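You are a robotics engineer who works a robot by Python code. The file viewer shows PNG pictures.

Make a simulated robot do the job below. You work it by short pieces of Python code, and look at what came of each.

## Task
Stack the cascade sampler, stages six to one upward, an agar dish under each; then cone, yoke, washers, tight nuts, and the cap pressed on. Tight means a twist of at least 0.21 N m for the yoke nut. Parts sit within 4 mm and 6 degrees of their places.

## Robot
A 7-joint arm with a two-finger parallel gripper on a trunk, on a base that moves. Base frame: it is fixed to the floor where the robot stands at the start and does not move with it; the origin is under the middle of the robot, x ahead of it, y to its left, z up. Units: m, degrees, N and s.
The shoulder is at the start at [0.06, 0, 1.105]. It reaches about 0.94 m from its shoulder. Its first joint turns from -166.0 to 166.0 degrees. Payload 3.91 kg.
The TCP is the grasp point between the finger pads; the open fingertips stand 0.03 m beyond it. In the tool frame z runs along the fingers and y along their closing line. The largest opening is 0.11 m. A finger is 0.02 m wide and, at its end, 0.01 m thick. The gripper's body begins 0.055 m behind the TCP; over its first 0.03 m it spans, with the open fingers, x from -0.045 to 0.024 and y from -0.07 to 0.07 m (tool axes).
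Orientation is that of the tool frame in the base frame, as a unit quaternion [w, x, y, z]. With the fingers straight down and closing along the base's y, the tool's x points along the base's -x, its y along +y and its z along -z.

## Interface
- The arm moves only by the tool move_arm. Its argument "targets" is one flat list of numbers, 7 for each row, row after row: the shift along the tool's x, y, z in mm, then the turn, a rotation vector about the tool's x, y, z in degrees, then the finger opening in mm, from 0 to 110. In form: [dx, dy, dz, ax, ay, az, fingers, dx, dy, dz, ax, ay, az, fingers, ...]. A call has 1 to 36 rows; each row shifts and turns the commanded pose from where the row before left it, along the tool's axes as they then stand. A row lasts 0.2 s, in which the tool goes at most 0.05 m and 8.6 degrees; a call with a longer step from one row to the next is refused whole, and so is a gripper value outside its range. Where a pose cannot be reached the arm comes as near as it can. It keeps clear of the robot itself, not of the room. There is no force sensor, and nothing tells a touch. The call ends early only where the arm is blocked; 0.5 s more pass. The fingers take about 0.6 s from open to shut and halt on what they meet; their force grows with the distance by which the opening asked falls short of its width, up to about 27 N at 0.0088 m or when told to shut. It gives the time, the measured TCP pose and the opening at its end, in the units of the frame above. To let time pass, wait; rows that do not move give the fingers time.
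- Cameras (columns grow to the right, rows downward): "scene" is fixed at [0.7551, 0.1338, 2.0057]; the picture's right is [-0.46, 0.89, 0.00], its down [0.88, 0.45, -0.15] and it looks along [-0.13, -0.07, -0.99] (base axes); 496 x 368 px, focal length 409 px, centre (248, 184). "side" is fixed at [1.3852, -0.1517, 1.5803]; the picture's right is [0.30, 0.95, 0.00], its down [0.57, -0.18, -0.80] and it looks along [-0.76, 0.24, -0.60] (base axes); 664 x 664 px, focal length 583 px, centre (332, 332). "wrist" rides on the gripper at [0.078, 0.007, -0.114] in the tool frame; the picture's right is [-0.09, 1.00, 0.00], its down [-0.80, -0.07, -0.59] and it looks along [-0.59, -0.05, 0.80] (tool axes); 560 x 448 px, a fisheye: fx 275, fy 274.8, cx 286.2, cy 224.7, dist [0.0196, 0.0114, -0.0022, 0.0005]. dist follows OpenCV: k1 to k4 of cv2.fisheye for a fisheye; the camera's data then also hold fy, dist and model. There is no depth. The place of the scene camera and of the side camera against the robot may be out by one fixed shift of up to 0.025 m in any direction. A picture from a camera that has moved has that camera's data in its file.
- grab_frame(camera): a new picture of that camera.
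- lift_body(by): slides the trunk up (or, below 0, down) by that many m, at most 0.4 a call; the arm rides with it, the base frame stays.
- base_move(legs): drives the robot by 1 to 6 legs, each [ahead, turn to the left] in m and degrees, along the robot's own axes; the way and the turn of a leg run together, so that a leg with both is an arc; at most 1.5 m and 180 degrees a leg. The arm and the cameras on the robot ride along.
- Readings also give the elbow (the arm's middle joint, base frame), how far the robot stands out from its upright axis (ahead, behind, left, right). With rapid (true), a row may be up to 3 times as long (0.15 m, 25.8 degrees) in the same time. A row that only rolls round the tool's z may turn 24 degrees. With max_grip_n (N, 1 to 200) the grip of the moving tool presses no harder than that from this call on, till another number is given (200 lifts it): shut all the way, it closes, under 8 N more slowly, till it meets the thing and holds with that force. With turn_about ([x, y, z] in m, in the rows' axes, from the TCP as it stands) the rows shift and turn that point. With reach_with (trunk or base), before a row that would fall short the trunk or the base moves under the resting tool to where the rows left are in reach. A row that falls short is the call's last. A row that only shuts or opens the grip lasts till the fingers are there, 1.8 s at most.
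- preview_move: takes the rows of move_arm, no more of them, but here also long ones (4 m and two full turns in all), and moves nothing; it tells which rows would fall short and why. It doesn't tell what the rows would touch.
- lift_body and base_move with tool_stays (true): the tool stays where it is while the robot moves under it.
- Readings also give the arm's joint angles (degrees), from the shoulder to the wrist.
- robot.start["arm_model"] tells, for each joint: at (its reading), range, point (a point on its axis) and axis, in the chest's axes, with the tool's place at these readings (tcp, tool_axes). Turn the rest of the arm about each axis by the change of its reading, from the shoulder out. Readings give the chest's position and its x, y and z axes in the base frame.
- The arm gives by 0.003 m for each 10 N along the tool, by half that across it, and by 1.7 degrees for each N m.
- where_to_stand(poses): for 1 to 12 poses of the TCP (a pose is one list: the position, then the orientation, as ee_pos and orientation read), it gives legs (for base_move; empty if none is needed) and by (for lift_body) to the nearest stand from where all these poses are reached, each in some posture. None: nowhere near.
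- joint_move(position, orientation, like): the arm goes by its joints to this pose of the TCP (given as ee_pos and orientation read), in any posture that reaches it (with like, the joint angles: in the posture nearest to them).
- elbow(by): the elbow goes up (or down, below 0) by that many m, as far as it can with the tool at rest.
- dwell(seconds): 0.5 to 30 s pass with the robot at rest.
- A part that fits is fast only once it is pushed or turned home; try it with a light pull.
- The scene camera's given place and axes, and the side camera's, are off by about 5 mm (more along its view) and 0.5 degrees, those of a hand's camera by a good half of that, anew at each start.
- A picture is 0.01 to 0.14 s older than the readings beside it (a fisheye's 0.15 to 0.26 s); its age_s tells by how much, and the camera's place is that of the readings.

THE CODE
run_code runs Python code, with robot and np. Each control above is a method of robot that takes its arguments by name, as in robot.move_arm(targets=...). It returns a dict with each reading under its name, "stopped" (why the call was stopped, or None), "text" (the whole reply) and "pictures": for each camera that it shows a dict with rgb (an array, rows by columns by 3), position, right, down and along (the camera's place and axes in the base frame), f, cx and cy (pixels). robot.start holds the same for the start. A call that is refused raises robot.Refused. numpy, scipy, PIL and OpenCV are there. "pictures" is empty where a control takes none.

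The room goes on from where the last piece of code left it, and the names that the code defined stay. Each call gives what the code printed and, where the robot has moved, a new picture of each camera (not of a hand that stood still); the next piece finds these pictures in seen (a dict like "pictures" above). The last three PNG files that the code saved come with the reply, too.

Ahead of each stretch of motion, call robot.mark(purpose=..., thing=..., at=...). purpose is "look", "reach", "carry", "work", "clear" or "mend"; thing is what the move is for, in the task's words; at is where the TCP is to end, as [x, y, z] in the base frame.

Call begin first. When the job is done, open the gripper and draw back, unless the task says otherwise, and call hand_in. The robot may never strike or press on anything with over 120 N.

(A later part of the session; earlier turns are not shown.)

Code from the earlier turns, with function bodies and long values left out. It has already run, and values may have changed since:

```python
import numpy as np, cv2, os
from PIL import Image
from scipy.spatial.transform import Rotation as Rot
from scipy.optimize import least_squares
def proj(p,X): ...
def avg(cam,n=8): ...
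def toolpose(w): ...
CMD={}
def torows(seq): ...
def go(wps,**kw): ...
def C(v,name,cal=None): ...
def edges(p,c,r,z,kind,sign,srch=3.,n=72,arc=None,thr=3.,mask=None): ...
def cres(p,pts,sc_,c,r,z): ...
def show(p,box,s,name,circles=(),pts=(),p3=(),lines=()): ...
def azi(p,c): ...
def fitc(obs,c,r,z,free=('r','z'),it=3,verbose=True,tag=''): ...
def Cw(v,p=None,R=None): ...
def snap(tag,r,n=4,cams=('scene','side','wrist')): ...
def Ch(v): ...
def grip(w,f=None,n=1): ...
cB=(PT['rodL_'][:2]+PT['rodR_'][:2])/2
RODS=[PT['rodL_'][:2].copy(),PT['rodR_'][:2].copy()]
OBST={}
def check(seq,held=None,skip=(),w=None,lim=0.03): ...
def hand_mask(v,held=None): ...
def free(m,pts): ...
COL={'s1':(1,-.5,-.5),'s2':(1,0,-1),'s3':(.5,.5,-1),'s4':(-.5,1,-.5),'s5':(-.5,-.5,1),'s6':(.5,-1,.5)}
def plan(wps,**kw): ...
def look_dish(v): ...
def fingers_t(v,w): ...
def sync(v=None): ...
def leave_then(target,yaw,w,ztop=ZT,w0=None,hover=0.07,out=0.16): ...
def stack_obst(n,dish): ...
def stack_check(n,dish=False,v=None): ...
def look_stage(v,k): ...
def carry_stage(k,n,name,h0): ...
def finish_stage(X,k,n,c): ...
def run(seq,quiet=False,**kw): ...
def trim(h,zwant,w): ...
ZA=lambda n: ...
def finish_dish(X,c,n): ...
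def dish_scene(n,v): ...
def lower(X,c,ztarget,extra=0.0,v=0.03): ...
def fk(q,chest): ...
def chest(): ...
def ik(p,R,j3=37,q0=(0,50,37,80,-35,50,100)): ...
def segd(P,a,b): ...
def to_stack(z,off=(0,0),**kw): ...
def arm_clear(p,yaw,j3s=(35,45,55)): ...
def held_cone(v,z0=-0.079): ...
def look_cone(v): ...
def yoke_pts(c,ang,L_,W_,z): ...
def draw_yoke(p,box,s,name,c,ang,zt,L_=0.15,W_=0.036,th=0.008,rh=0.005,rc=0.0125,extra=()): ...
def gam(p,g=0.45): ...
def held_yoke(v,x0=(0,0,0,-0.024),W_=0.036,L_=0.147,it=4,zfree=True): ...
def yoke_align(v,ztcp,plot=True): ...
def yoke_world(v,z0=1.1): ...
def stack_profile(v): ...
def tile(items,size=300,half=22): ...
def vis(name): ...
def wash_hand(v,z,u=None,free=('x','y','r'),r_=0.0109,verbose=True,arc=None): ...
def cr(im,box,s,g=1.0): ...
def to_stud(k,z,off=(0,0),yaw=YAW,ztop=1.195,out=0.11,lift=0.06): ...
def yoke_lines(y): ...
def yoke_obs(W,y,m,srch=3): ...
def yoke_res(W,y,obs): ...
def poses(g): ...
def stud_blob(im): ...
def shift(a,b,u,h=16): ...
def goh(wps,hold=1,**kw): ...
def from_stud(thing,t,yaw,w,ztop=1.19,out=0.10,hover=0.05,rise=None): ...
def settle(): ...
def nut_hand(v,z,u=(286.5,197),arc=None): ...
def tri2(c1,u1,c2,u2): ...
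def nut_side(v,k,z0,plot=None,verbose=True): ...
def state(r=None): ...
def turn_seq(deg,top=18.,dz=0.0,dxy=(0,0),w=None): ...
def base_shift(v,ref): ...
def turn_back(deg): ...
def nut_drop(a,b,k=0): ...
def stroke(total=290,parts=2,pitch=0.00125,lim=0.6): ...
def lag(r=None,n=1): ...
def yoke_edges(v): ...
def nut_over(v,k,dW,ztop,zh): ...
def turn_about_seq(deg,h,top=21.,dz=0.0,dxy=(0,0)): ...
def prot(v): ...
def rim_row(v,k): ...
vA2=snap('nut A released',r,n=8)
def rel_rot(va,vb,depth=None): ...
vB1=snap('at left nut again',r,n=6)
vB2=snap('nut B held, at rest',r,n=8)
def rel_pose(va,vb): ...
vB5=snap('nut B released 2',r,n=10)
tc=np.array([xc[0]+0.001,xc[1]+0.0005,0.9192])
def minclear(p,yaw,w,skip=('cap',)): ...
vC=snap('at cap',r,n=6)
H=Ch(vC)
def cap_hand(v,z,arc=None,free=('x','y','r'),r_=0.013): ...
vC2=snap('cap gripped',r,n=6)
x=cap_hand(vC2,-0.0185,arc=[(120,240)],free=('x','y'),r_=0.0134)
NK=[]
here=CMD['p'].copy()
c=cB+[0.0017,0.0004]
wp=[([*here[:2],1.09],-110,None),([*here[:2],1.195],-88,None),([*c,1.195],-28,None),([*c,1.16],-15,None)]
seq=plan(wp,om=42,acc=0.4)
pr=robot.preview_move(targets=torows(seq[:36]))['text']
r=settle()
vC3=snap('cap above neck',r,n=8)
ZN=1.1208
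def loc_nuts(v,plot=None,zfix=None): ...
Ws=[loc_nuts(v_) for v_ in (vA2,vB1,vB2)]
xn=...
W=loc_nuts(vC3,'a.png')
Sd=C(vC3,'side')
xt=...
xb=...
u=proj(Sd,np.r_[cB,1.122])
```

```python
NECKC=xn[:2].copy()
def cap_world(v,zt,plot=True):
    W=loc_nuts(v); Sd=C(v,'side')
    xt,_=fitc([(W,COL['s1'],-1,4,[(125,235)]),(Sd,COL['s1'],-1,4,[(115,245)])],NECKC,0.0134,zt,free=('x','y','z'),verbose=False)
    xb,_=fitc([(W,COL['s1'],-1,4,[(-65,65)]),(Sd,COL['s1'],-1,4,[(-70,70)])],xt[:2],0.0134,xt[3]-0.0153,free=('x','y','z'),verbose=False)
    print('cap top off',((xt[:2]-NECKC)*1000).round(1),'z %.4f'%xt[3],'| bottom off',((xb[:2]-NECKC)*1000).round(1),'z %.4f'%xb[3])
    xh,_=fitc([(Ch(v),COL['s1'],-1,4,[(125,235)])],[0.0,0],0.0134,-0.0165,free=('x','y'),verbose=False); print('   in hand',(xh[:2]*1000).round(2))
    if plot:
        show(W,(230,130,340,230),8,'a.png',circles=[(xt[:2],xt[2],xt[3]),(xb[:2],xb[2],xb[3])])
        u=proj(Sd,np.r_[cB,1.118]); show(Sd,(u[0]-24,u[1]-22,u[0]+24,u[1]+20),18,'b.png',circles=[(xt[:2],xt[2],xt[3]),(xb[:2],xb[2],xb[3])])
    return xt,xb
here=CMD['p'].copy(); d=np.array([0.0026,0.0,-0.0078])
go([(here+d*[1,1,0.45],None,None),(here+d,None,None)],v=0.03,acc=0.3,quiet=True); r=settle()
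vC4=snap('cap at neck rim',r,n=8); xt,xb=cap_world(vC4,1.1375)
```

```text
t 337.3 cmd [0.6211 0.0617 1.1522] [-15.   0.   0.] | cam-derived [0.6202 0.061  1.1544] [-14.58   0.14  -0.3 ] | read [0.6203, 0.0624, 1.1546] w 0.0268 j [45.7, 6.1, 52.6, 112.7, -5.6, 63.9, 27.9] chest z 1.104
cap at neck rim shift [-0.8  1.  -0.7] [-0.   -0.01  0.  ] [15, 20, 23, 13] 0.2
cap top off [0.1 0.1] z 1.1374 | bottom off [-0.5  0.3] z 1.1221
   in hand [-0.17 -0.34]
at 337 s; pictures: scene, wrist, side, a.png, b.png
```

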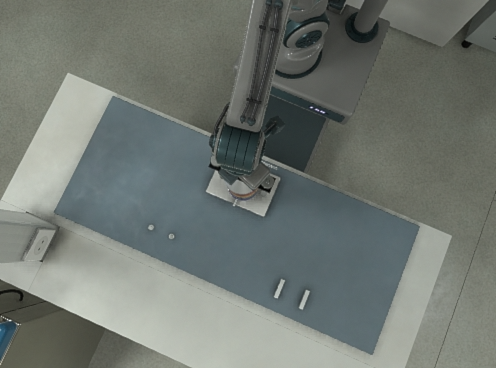

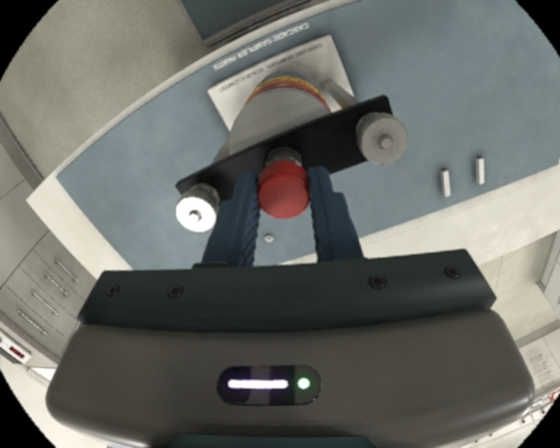

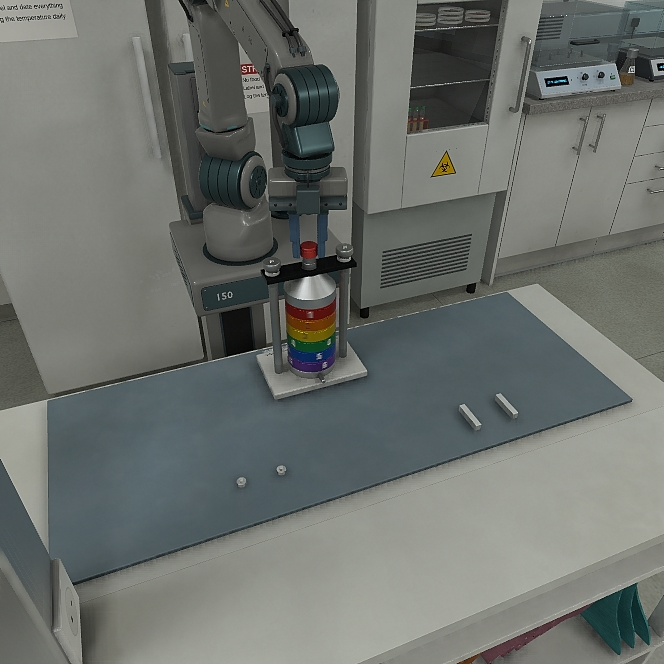

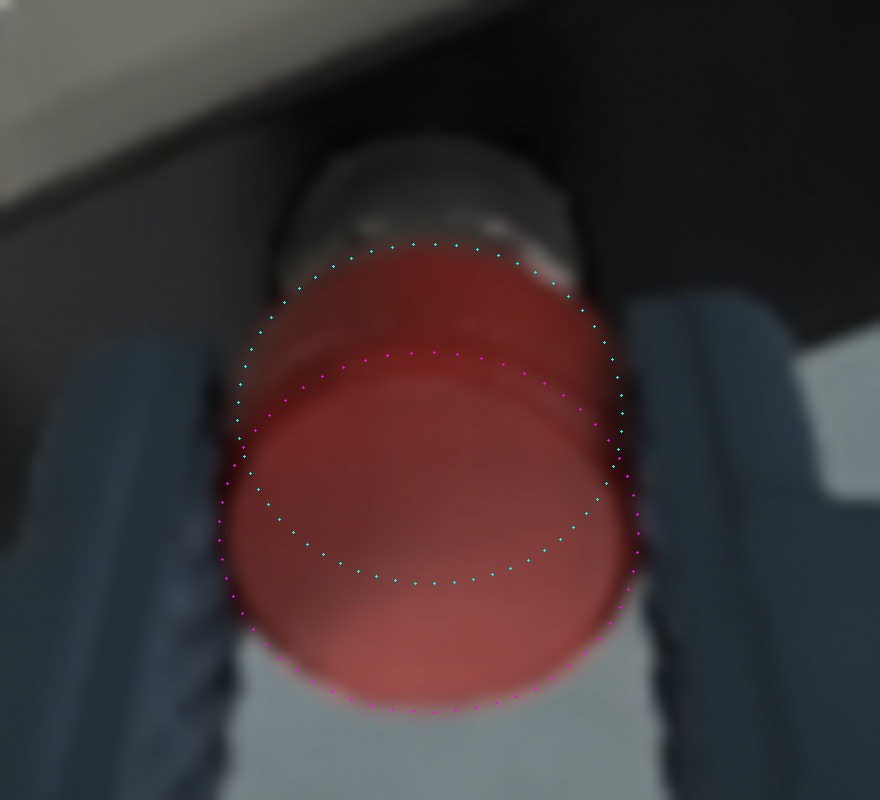

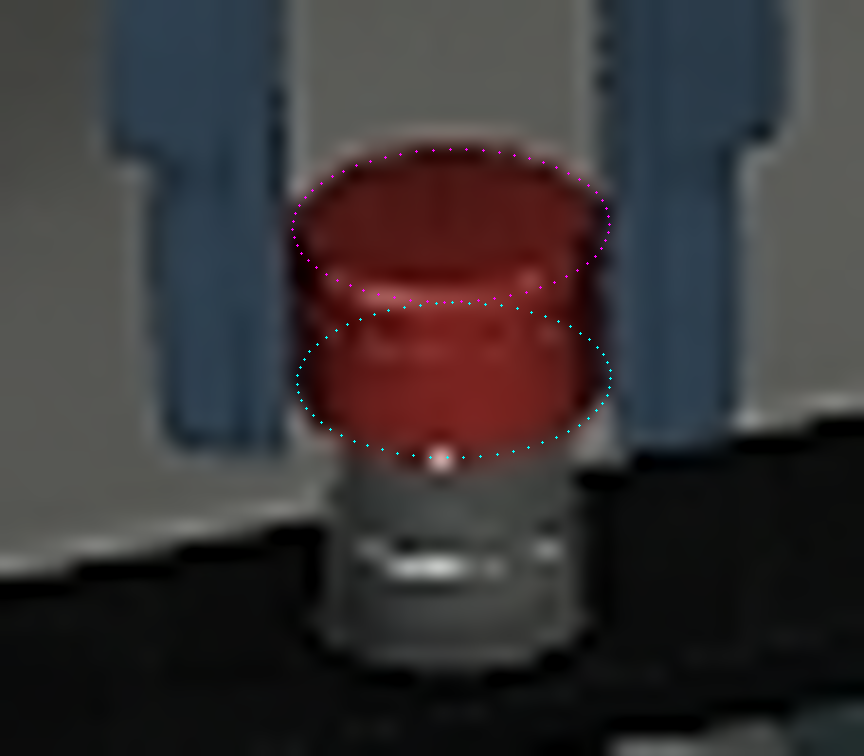

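```python
robot.mark(purpose='work',thing='cap',at=[*map(float,NECKC),1.139])
r=go([(CMD['p']+[0.0002,0,-0.0135],None,None)],v=0.025,acc=0.3,quiet=True); e,a=state(r)
r=robot.dwell(seconds=0.5); state(r)
vC5=snap('cap pushed',r,n=8); xt,xb=cap_world(vC5,CMD['p'][2]+e[2]/1000-0.0168)
```

```text
t 338.5 cmd [0.6213 0.0617 1.1387] yaw -15.0 err mm [-1.1  0.8  3.9] (cam z 3.5) rot err [-0.18  0.23  0.42] [-0.08  0.24  0.41] w 26.8 j [45.1, 7.2, 52.3, 113.8, -6.6, 62.2, 28.9]
t 339.0 cmd [0.6213 0.0617 1.1387] yaw -15.0 err mm [-0.2  0.   2.9] (cam z 2.6) rot err [-0.32  0.28  0.49] [-0.18  0.37  0.41] w 26.8 j [45.0, 7.2, 52.3, 113.9, -6.7, 62.1, 29.0]
cap pushed shift [-2.   1.   0.3] [-0.02 -0.01  0.01] [19, 20, 23, 14] 0.26
cap top off [-0.2  0.1] z 1.1254 | bottom off [-0.8  0.2] z 1.1102
   in hand [-0.16 -0.28]
at 339 s; pictures: scene, wrist, side, a.png, b.png
```

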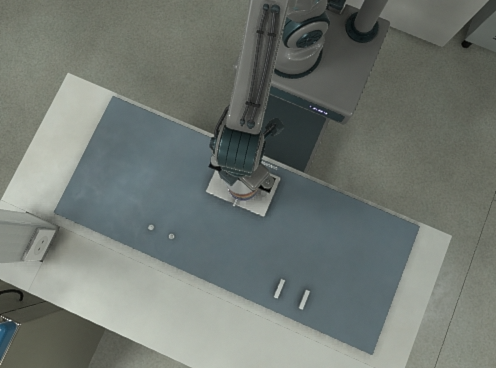

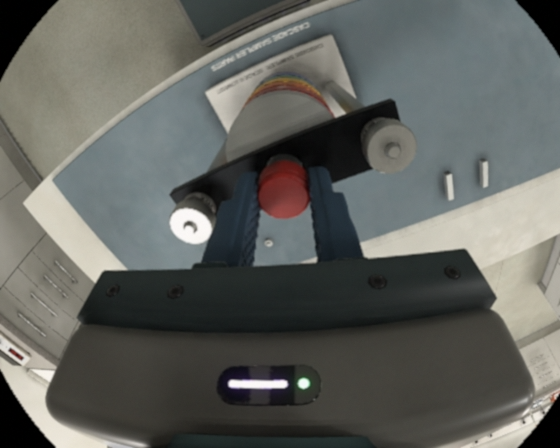

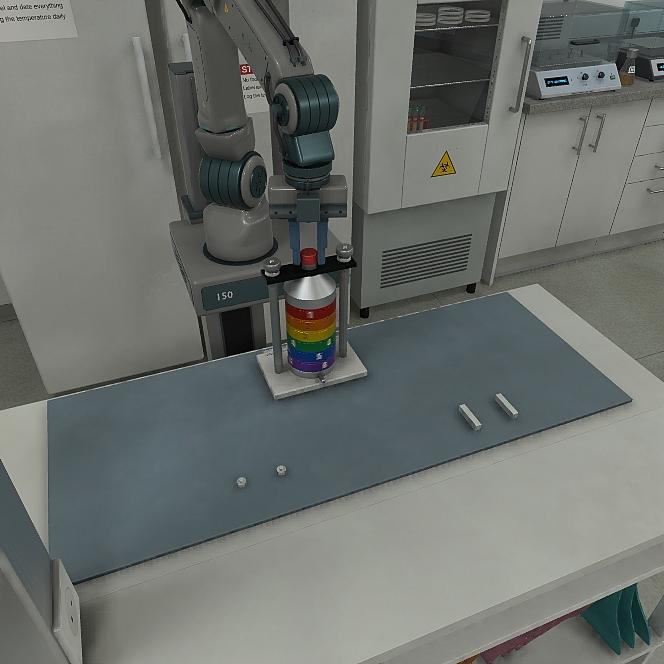

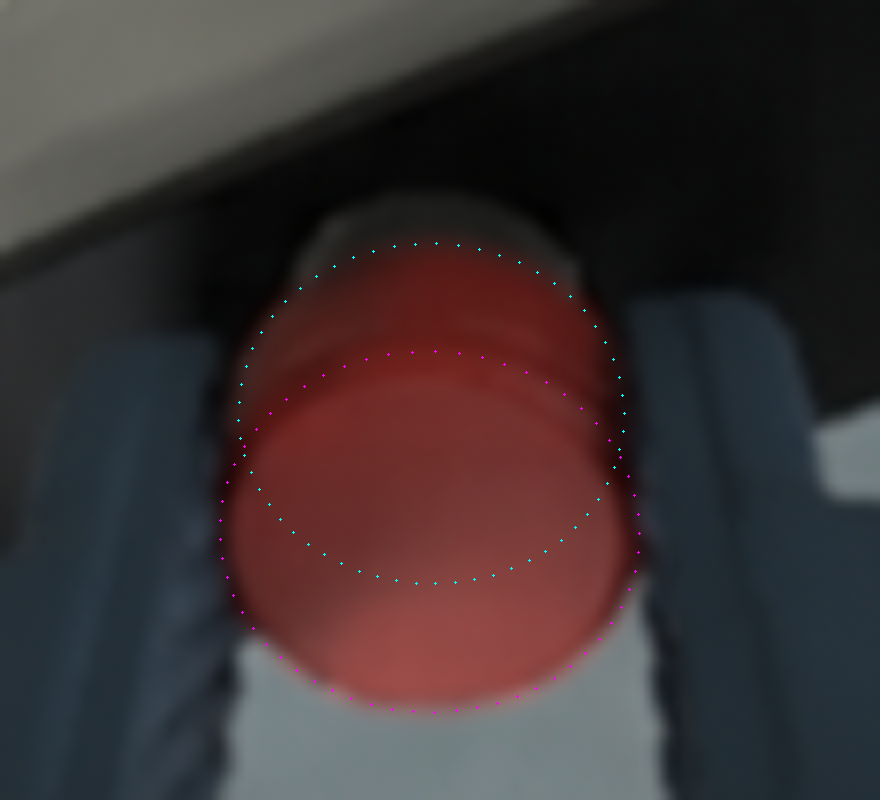

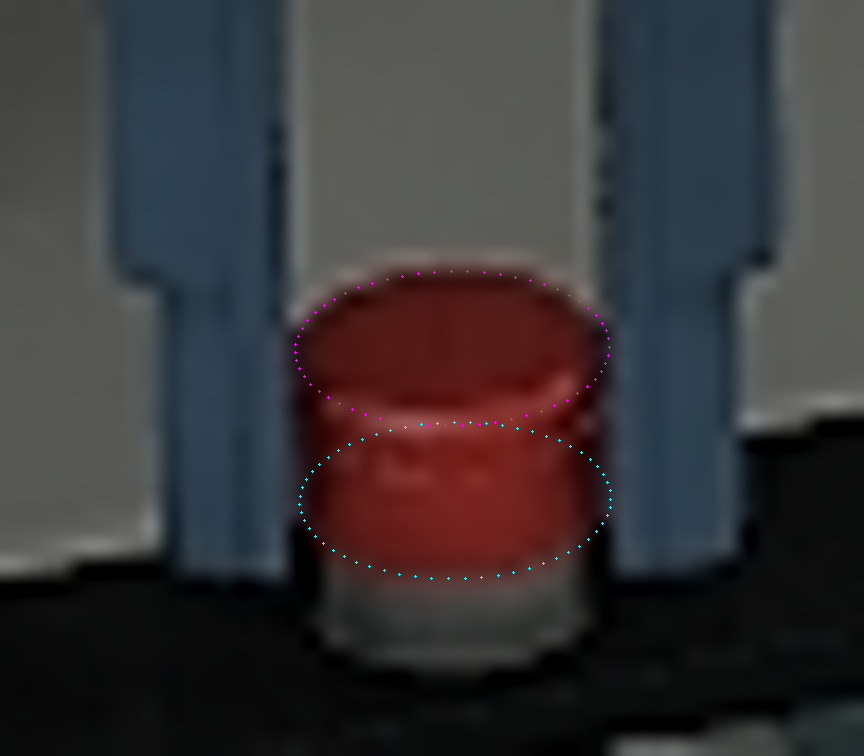

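```python
r=go([(CMD['p']+[0,0,-0.0060],None,None)],v=0.015,acc=0.2,quiet=True); e,a=state(r)
if r['stopped']: print(r['text'])
r=robot.dwell(seconds=0.5); state(r)
vC6=snap('cap pressed',r,n=8); xt,xb=cap_world(vC6,1.125); print(base_shift(vC6,vB5))
```

```text
t 339.9 cmd [0.6213 0.0617 1.1327] yaw -15.0 err mm [-0.9  0.5  8.2] (cam z 7.5) rot err [-0.24 -0.02  0.45] [-0.36 -0.07  0.41] w 26.8 j [44.9, 7.2, 52.2, 114.0, -6.7, 61.8, 29.1]
t 340.4 cmd [0.6213 0.0617 1.1327] yaw -15.0 err mm [-0.9  0.5  8.2] (cam z 7.6) rot err [-0.23 -0.04  0.45] [-0.36 -0.07  0.41] w 26.3 j [44.9, 7.2, 52.2, 114.0, -6.7, 61.8, 29.1]
cap pressed shift [-0.3 -0.4  0.4] [ 0.01 -0.   -0.03] [21, 20, 24, 15] 0.22
cap top off [ 0.1 -0.3] z 1.1256 | bottom off [-0.4 -0.1] z 1.1105
   in hand [ 0.21 -0.37]
{'plateFR': array([-0.03,  0.12], dtype=float32), 'plateFL': array([ 0.01, -0.1 ], dtype=float32), 'stack': array([0.01, 0.  ], dtype=float32), 'rodR': array([0.01, 0.15], dtype=float32), 'neck': array([-0.23, -1.76], dtype=float32)}
at 340 s; pictures: scene, wrist, side, a.png, b.png
```

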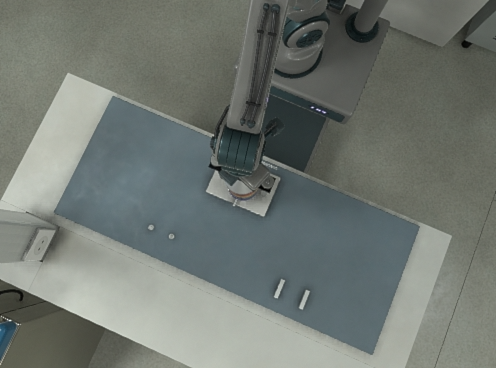

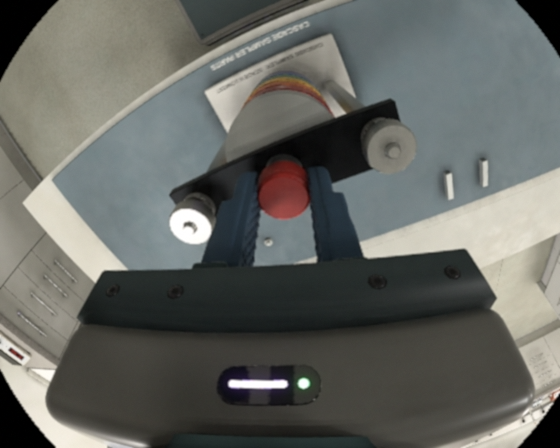

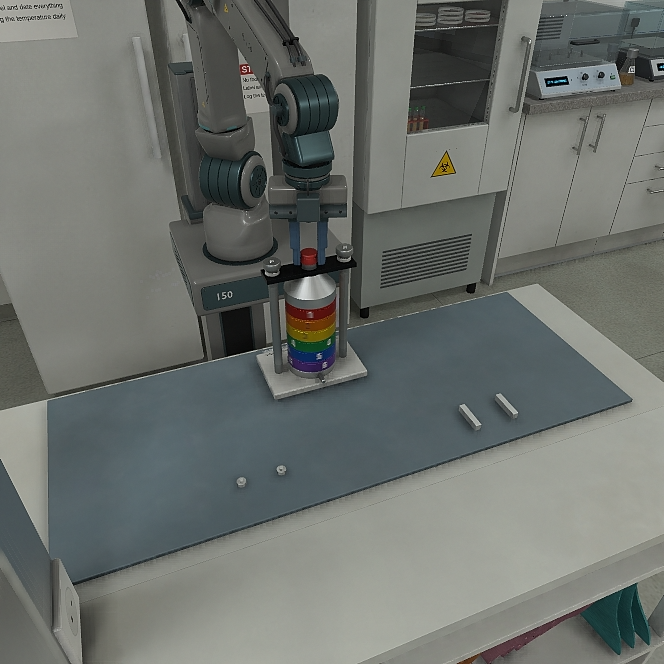

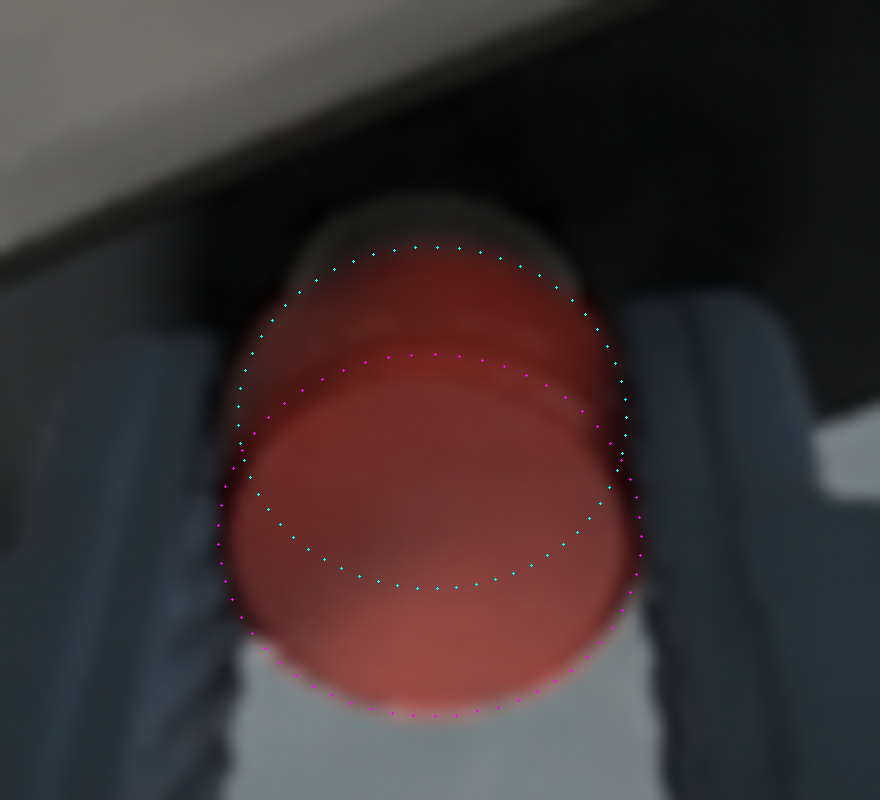

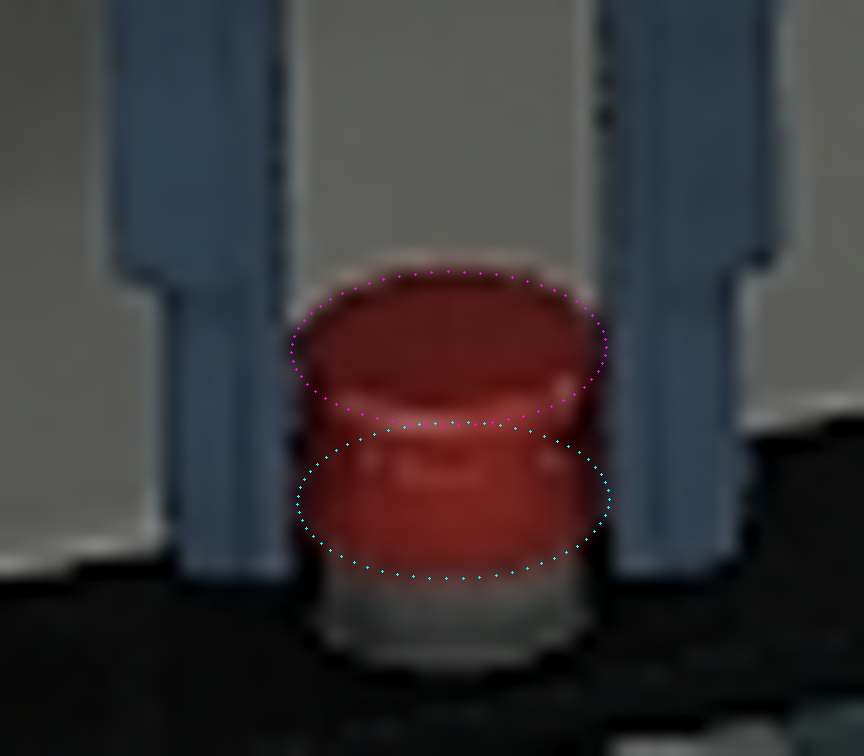

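```python
r=go([(np.r_[CMD['p'][:2],1.1408],None,None)],v=0.025,acc=0.2,quiet=True); state(r)
here=CMD['p'].copy()
r=run([(here,CMD['R'],0.0)]+plan([(here+[0,0,0.0055],None,None)],v=0.012,acc=0.2),quiet=True,max_grip_n=3); e,a=state(r)
r=robot.dwell(seconds=0.5); state(r)
vC7=snap('cap pulled lightly',r,n=8); xt,xb=cap_world(vC7,1.1265)
```

```text
t 341.3 cmd [0.6213 0.0617 1.1408] yaw -15.0 err mm [-0.6  0.1  1. ] (cam z 1.1) rot err [-0.2   0.21  0.43] [-0.21  0.14  0.3 ] w 26.3 j [44.8, 7.1, 52.1, 114.0, -6.6, 62.0, 29.0]
t 342.4 cmd [0.6213 0.0617 1.1463] yaw -15.0 err mm [-0.8 -0.4  1.2] (cam z 0.9) rot err [-0.04  0.03  0.48] [-0.1   0.13  0.3 ] w 27.5 j [45.2, 6.5, 52.0, 113.5, -5.8, 62.7, 28.1]
t 342.9 cmd [0.6213 0.0617 1.1463] yaw -15.0 err mm [-0.8 -0.5  1.1] (cam z 0.8) rot err [-0.    0.09  0.46] [-0.1   0.13  0.3 ] w 27.5 j [45.2, 6.5, 52.0, 113.4, -5.8, 62.8, 28.1]
cap pulled lightly shift [-1.3  0.5  0.2] [-0.04 -0.01  0.07] [19, 20, 23, 13] 0.24
cap top off [-0.2 -0.4] z 1.1296 | bottom off [-0.8 -0. ] z 1.1143
   in hand [-1.97 -0.17]
at 343 s; pictures: scene, wrist, side, a.png, b.png
```

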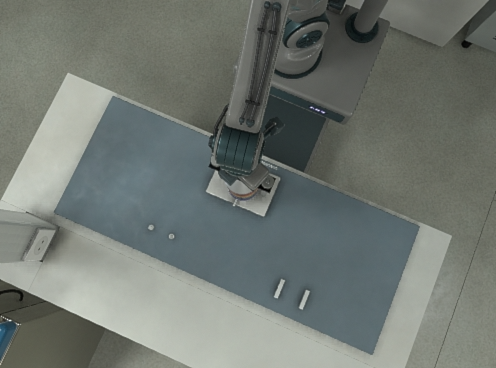

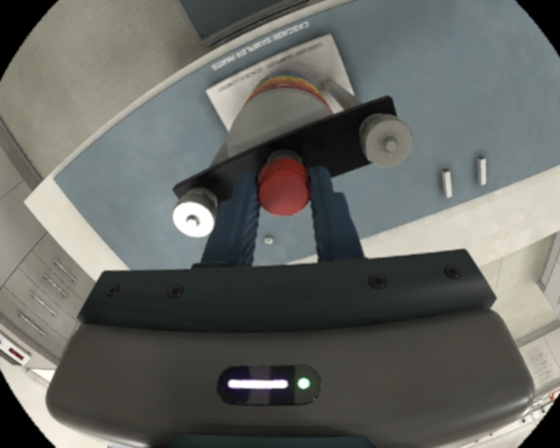

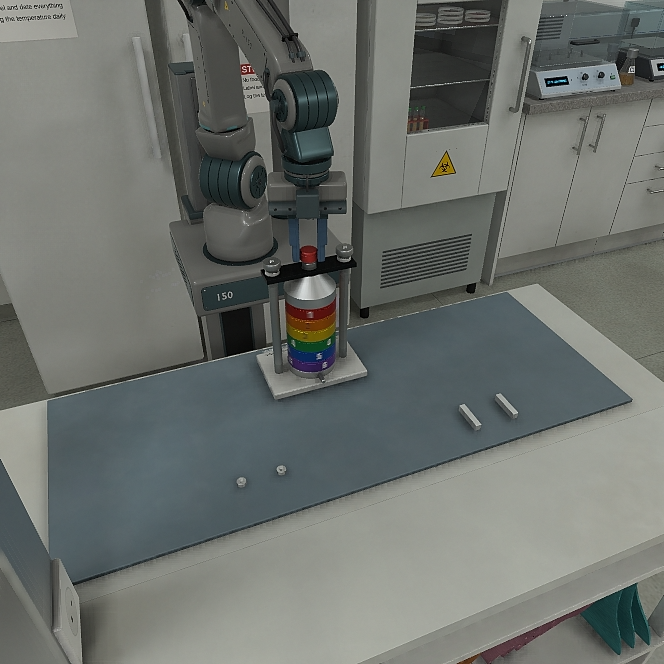

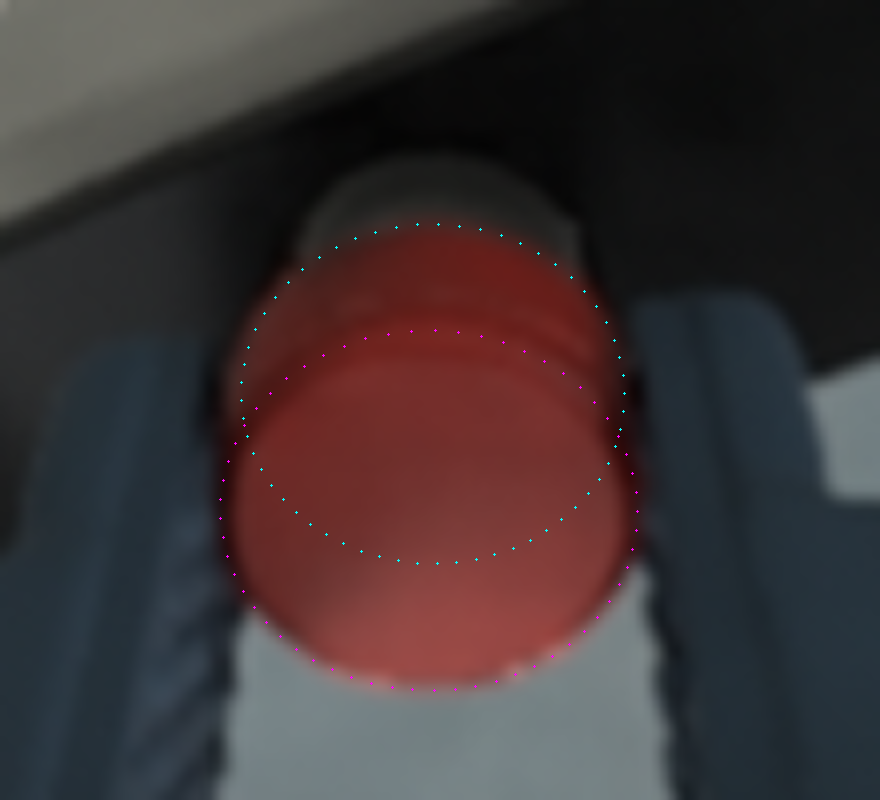

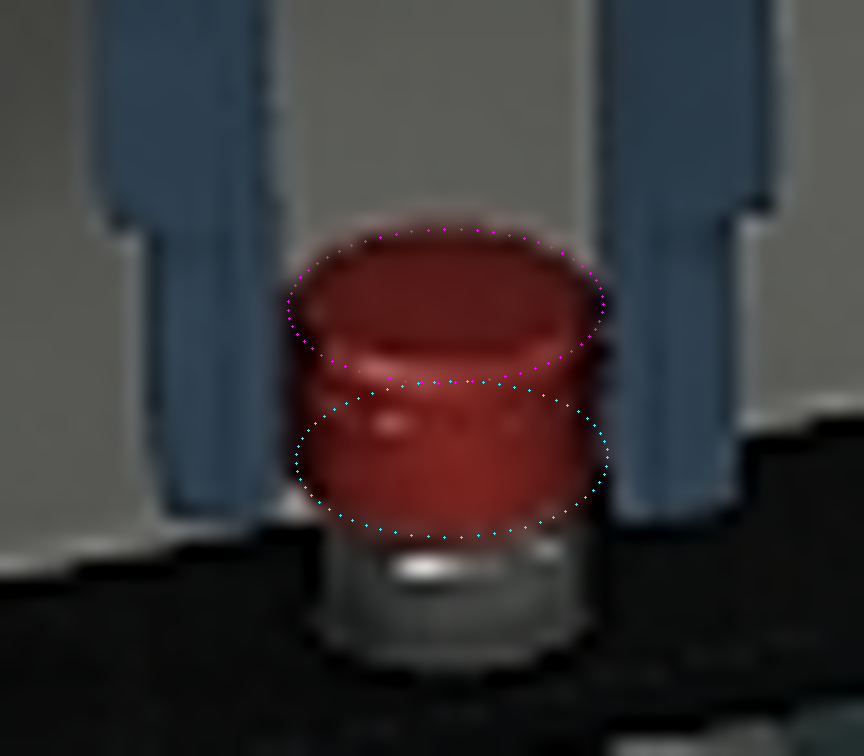

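```python
robot.mark(purpose='mend',thing='cap',at=[*map(float,NECKC),1.162])
r=run([(CMD['p'].copy(),CMD['R'].copy(),0.0)],quiet=True,max_grip_n=200); state(r)
r=go([(CMD['p']+[0,0,0.0155],None,None)],v=0.04,acc=0.2,quiet=True); state(r)
r=robot.dwell(seconds=0.5); state(r)
vC8=snap('cap lifted clear',r,n=8); xt,xb=cap_world(vC8,1.1445)
Sd=C(vC8,'side'); u=proj(Sd,np.r_[cB,1.122]); show(Sd,(u[0]-24,u[1]-24,u[0]+24,u[1]+22),21,'b.png',circles=[(xt[:2],xt[2],xt[3]),(xb[:2],xb[2],xb[3])])
```

```text
t 343.4 cmd [0.6213 0.0617 1.1463] yaw -15.0 err mm [-0.8 -0.4  1. ] (cam z 0.7) rot err [0.02 0.09 0.44] [-0.1   0.13  0.3 ] w 26.5 j [45.2, 6.6, 52.0, 113.4, -5.8, 62.8, 28.2]
t 344.5 cmd [0.6213 0.0617 1.1618] yaw -15.0 err mm [-1.2 -2.1  0.9] (cam z 0.6) rot err [-0.04  0.14  0.37] [-0.1   0.13  0.3 ] w 26.6 j [45.6, 5.3, 51.7, 111.8, -4.6, 65.2, 26.8]
t 345.0 cmd [0.6213 0.0617 1.1618] yaw -15.0 err mm [-1.1 -2.   0.7] (cam z 0.4) rot err [-0.06  0.14  0.37] [-0.1   0.13  0.3 ] w 26.6 j [45.6, 5.3, 51.7, 111.8, -4.6, 65.1, 26.8]
cap lifted clear shift [-0.8  0.6  0.1] [-0.02 -0.01  0.04] [16, 20, 22, 16] 0.2
cap top off [-0.4 -1.3] z 1.1445 | bottom off [-1.1 -1.2] z 1.1293
   in hand [-1.97 -0.15]
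at 345 s; pictures: scene, wrist, side, a.png, b.png
```

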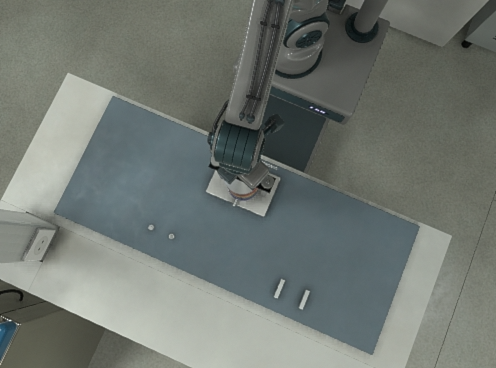

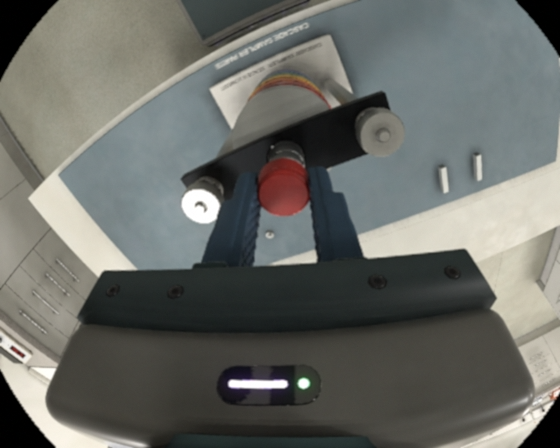

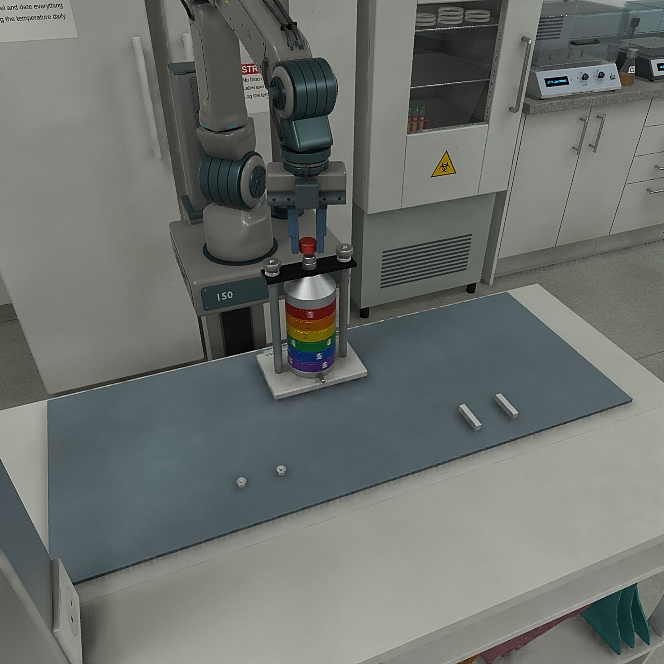

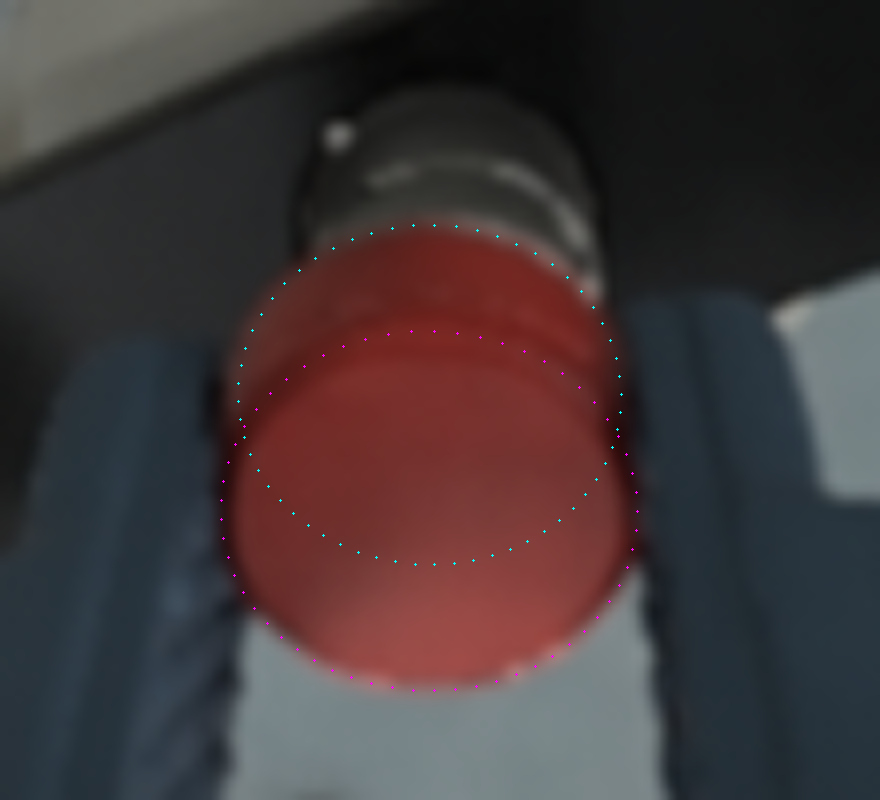

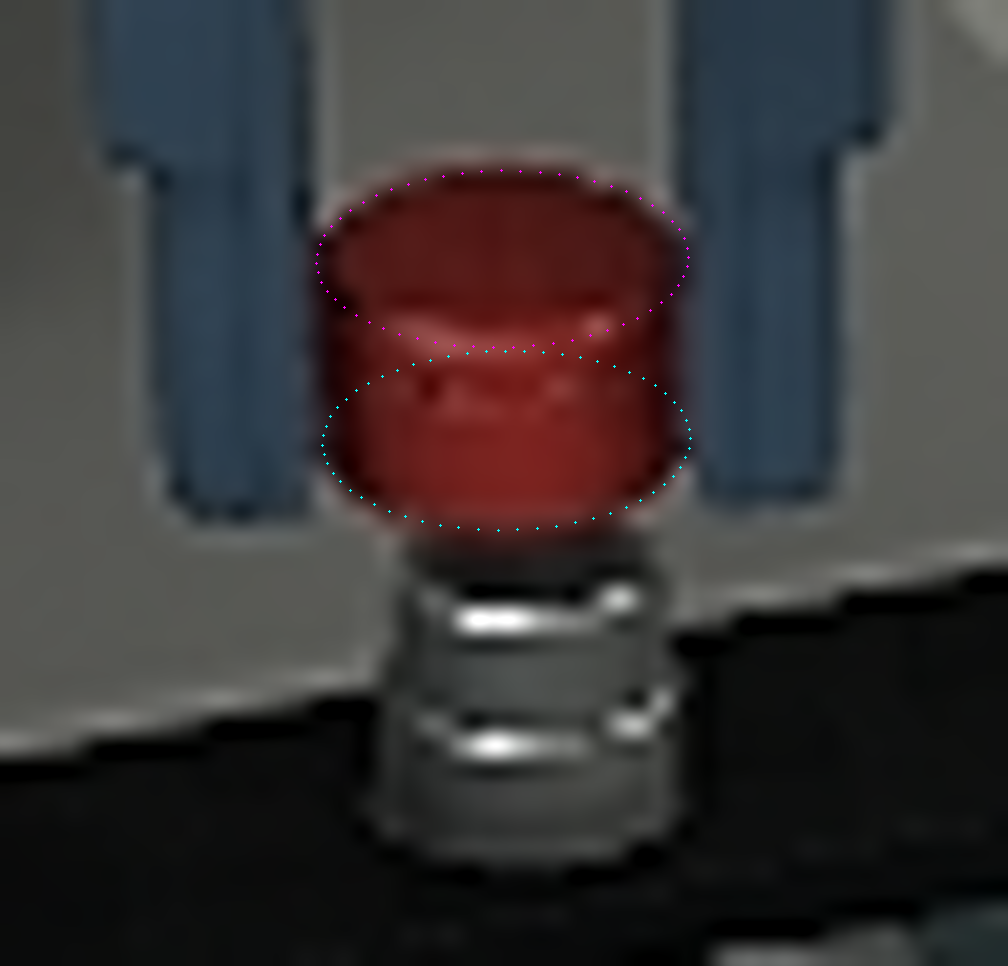

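```python
def cap_z(n=6):
    v={'side':avg('side',n)}; Sd=C(v,'side')
    xt,_=fitc([(Sd,COL['s1'],-1,4,[(115,245)])],NECKC,0.0134,cap_z.z,free=('y','z'),verbose=False)
    xb,_=fitc([(Sd,COL['s1'],-1,4,[(-70,70)])],NECKC,0.0134,xt[3]-0.015,free=('y','z'),verbose=False)
    cap_z.z=xt[3]; print('      side view: cap top %.4f bottom %.4f dy %.1f'%(xt[3],xb[3],(xt[1]-NECKC[1])*1000)); return xt[3]
cap_z.z=1.1445; cap_z()
robot.mark(purpose='work',thing='cap',at=[*map(float,NECKC),1.141])
r=go([(CMD['p']+[0.0005,0.0002,-0.0085],None,None)],v=0.03,acc=0.2,quiet=True); r=robot.dwell(seconds=0.5); state(r)
vC9=snap('cap at rim again',r,n=8); xt,xb=cap_world(vC9,1.137); cap_z.z=xt[3]; cap_z()
if np.abs((xt[:2]+xb[:2])/2-NECKC).max()<0.0011:
    for k in range(4):
        r=go([(CMD['p']+[0,0,-0.003],None,None)],v=0.02,acc=0.1,quiet=True); state(r); cap_z.z-=0.002; cap_z()
        if r['stopped']: break
```

```text
side view: cap top 1.1448 bottom 1.1300 dy -1.7
t 346.4 cmd [0.6218 0.0619 1.1533] yaw -15.0 err mm [-0.3  0.3  0. ] (cam z -0.3) rot err [0.   0.14 0.21] [-0.1   0.13  0.3 ] w 26.6 j [45.0, 6.1, 51.7, 112.6, -5.3, 63.9, 27.7]
cap at rim again shift [-0.9 -0.3  0.3] [-0.01 -0.    0.02] [7, 20, 24, 14] 0.17
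cap top off [ 0.3 -0.1] z 1.1363 | bottom off [-0.2  0.2] z 1.1214
   in hand [-1.96 -0.15]
      side view: cap top 1.1362 bottom 1.1216 dy -0.2
t 347.1 cmd [0.6218 0.0619 1.1503] yaw -15.0 err mm [-1.  -0.6  0.6] (cam z 0.7) rot err [-0.06  0.09  0.41] [0.01 0.11 0.3 ] w 26.6 j [45.0, 6.1, 51.6, 113.0, -5.3, 63.4, 27.7]
      side view: cap top 1.1343 bottom 1.1195 dy -1.1
t 347.8 cmd [0.6218 0.0619 1.1473] yaw -15.0 err mm [-1.8 -0.4  0.4] (cam z 0.2) rot err [0.   0.08 0.37] [0.03 0.23 0.41] w 26.6 j [44.8, 6.6, 51.5, 113.3, -5.7, 62.9, 28.0]
      side view: cap top 1.1307 bottom 1.1160 dy -0.7
t 348.5 cmd [0.6218 0.0619 1.1443] yaw -15.0 err mm [-0.4 -0.8  0.1] (cam z 0.2) rot err [-0.04  0.25  0.36] [-0.08  0.24  0.3 ] w 26.6 j [48.0, 7.5, 55.5, 113.7, -6.9, 62.4, 29.3]
      side view: cap top 1.1271 bottom 1.1121 dy -0.8
t 349.0 cmd [0.6218 0.0619 1.1413] yaw -15.0 err mm [-0.4 -0.7  2.7] (cam z 2.8) rot err [-0.1   0.18  0.39] [-0.1   0.13  0.3 ] w 26.6 j [47.9, 7.5, 55.4, 113.7, -7.0, 62.3, 29.4]
      side view: cap top 1.1265 bottom 1.1116 dy -0.2
at 349 s; pictures: scene, wrist, side, a.png, b.png
```

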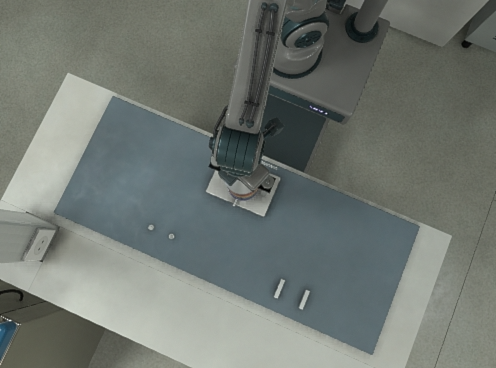

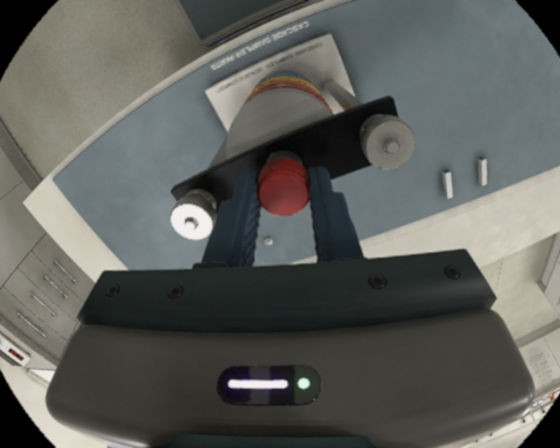

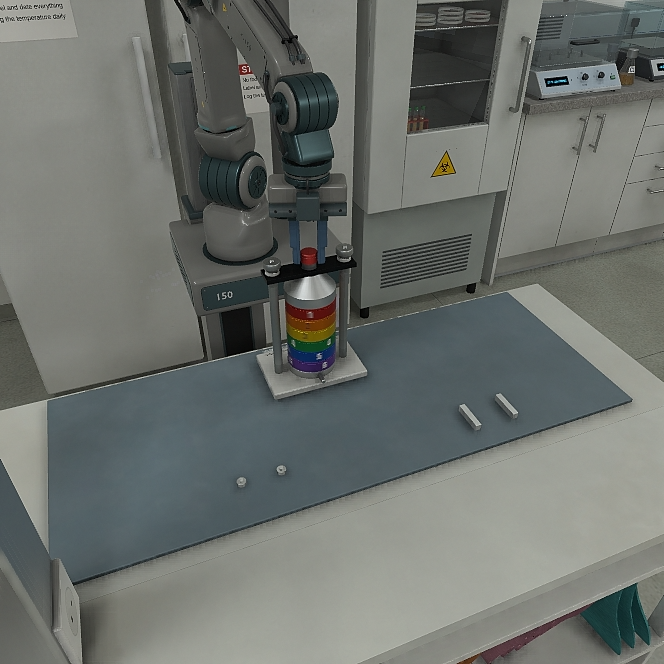

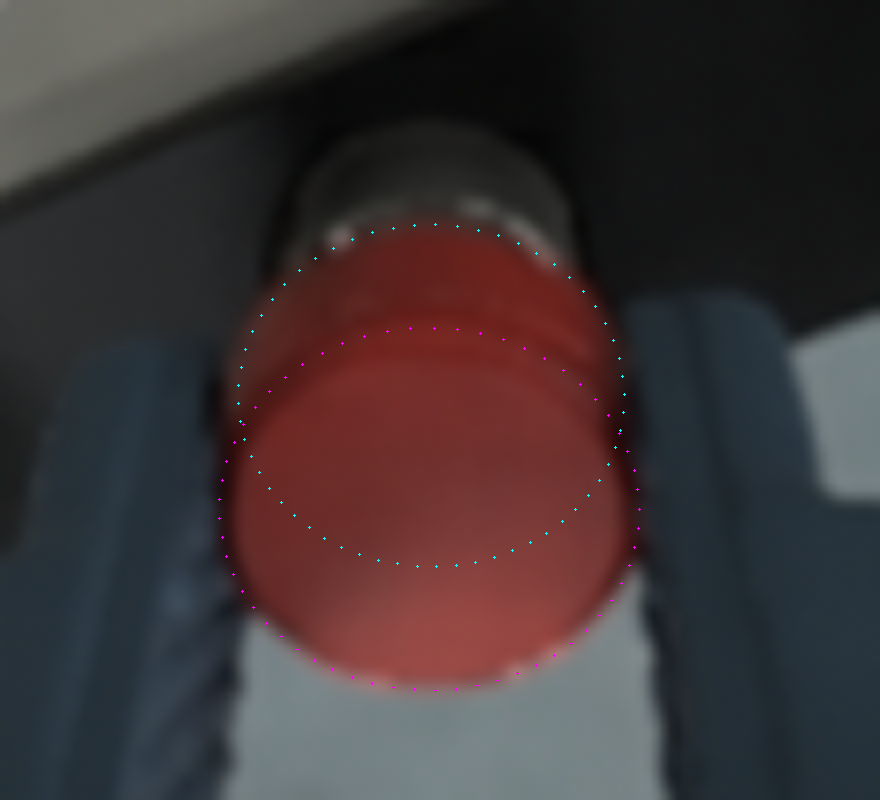

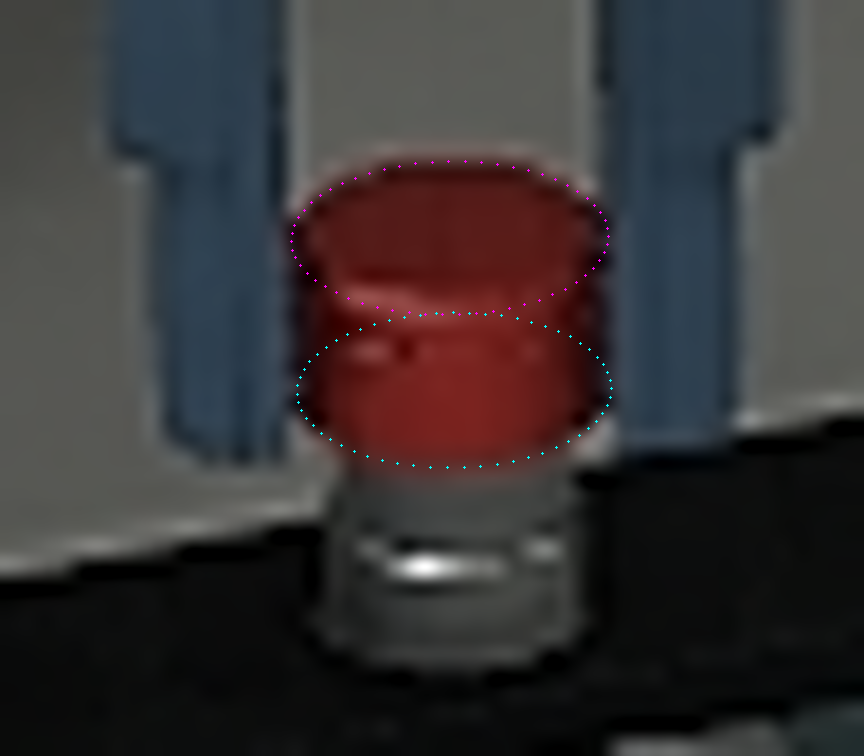

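```python
r=go([(CMD['p']+[0,0,-0.0065],None,None)],v=0.015,acc=0.2,quiet=True); state(r); cap_z.z=1.1258; cap_z()
r=robot.dwell(seconds=0.5); state(r); cap_z(10)
vC10=snap('cap pressed again',r,n=8); xt,xb=cap_world(vC10,1.1255)
for v_ in (vC5,vC6,vC7):
    Sd=C(v_,'side'); xt_,_=fitc([(Sd,COL['s1'],-1,4,[(115,245)])],NECKC,0.0134,1.127,free=('y','z'),verbose=False); xb_,_=fitc([(Sd,COL['s1'],-1,4,[(-70,70)])],NECKC,0.0134,xt_[3]-0.015,free=('y','z'),verbose=False); print(v_['tag'],xt_[3].round(4),xb_[3].round(4))
```

```text
t 349.9 cmd [0.6218 0.0619 1.1348] yaw -15.0 err mm [-1.  -0.2  7.8] (cam z 8.0) rot err [-0.13 -0.06  0.37] [0.  0.  0.3] w 26.6 j [47.7, 7.7, 55.3, 113.8, -7.2, 62.0, 29.6]
      side view: cap top 1.1256 bottom 1.1108 dy -0.1
t 350.4 cmd [0.6218 0.0619 1.1348] yaw -15.0 err mm [-1.  -0.2  7.8] (cam z 8.0) rot err [-0.13 -0.06  0.37] [0.  0.  0.3] w 26.6 j [47.6, 7.7, 55.2, 113.8, -7.2, 62.0, 29.6]
      side view: cap top 1.1255 bottom 1.1107 dy 0.0
cap pressed again shift [-1.2  0.6 -0.2] [-0.03 -0.01  0.03] [28, 20, 24, 14] 0.27
cap top off [-0.1  0.2] z 1.1254 | bottom off [-0.7  0.3] z 1.1103
   in hand [-1.99 -0.13]
cap pushed 1.1256 1.1108
cap pressed 1.1255 1.1108
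cap pulled lightly 1.1297 1.1149
at 350 s; pictures: scene, wrist, side, a.png, b.png
```

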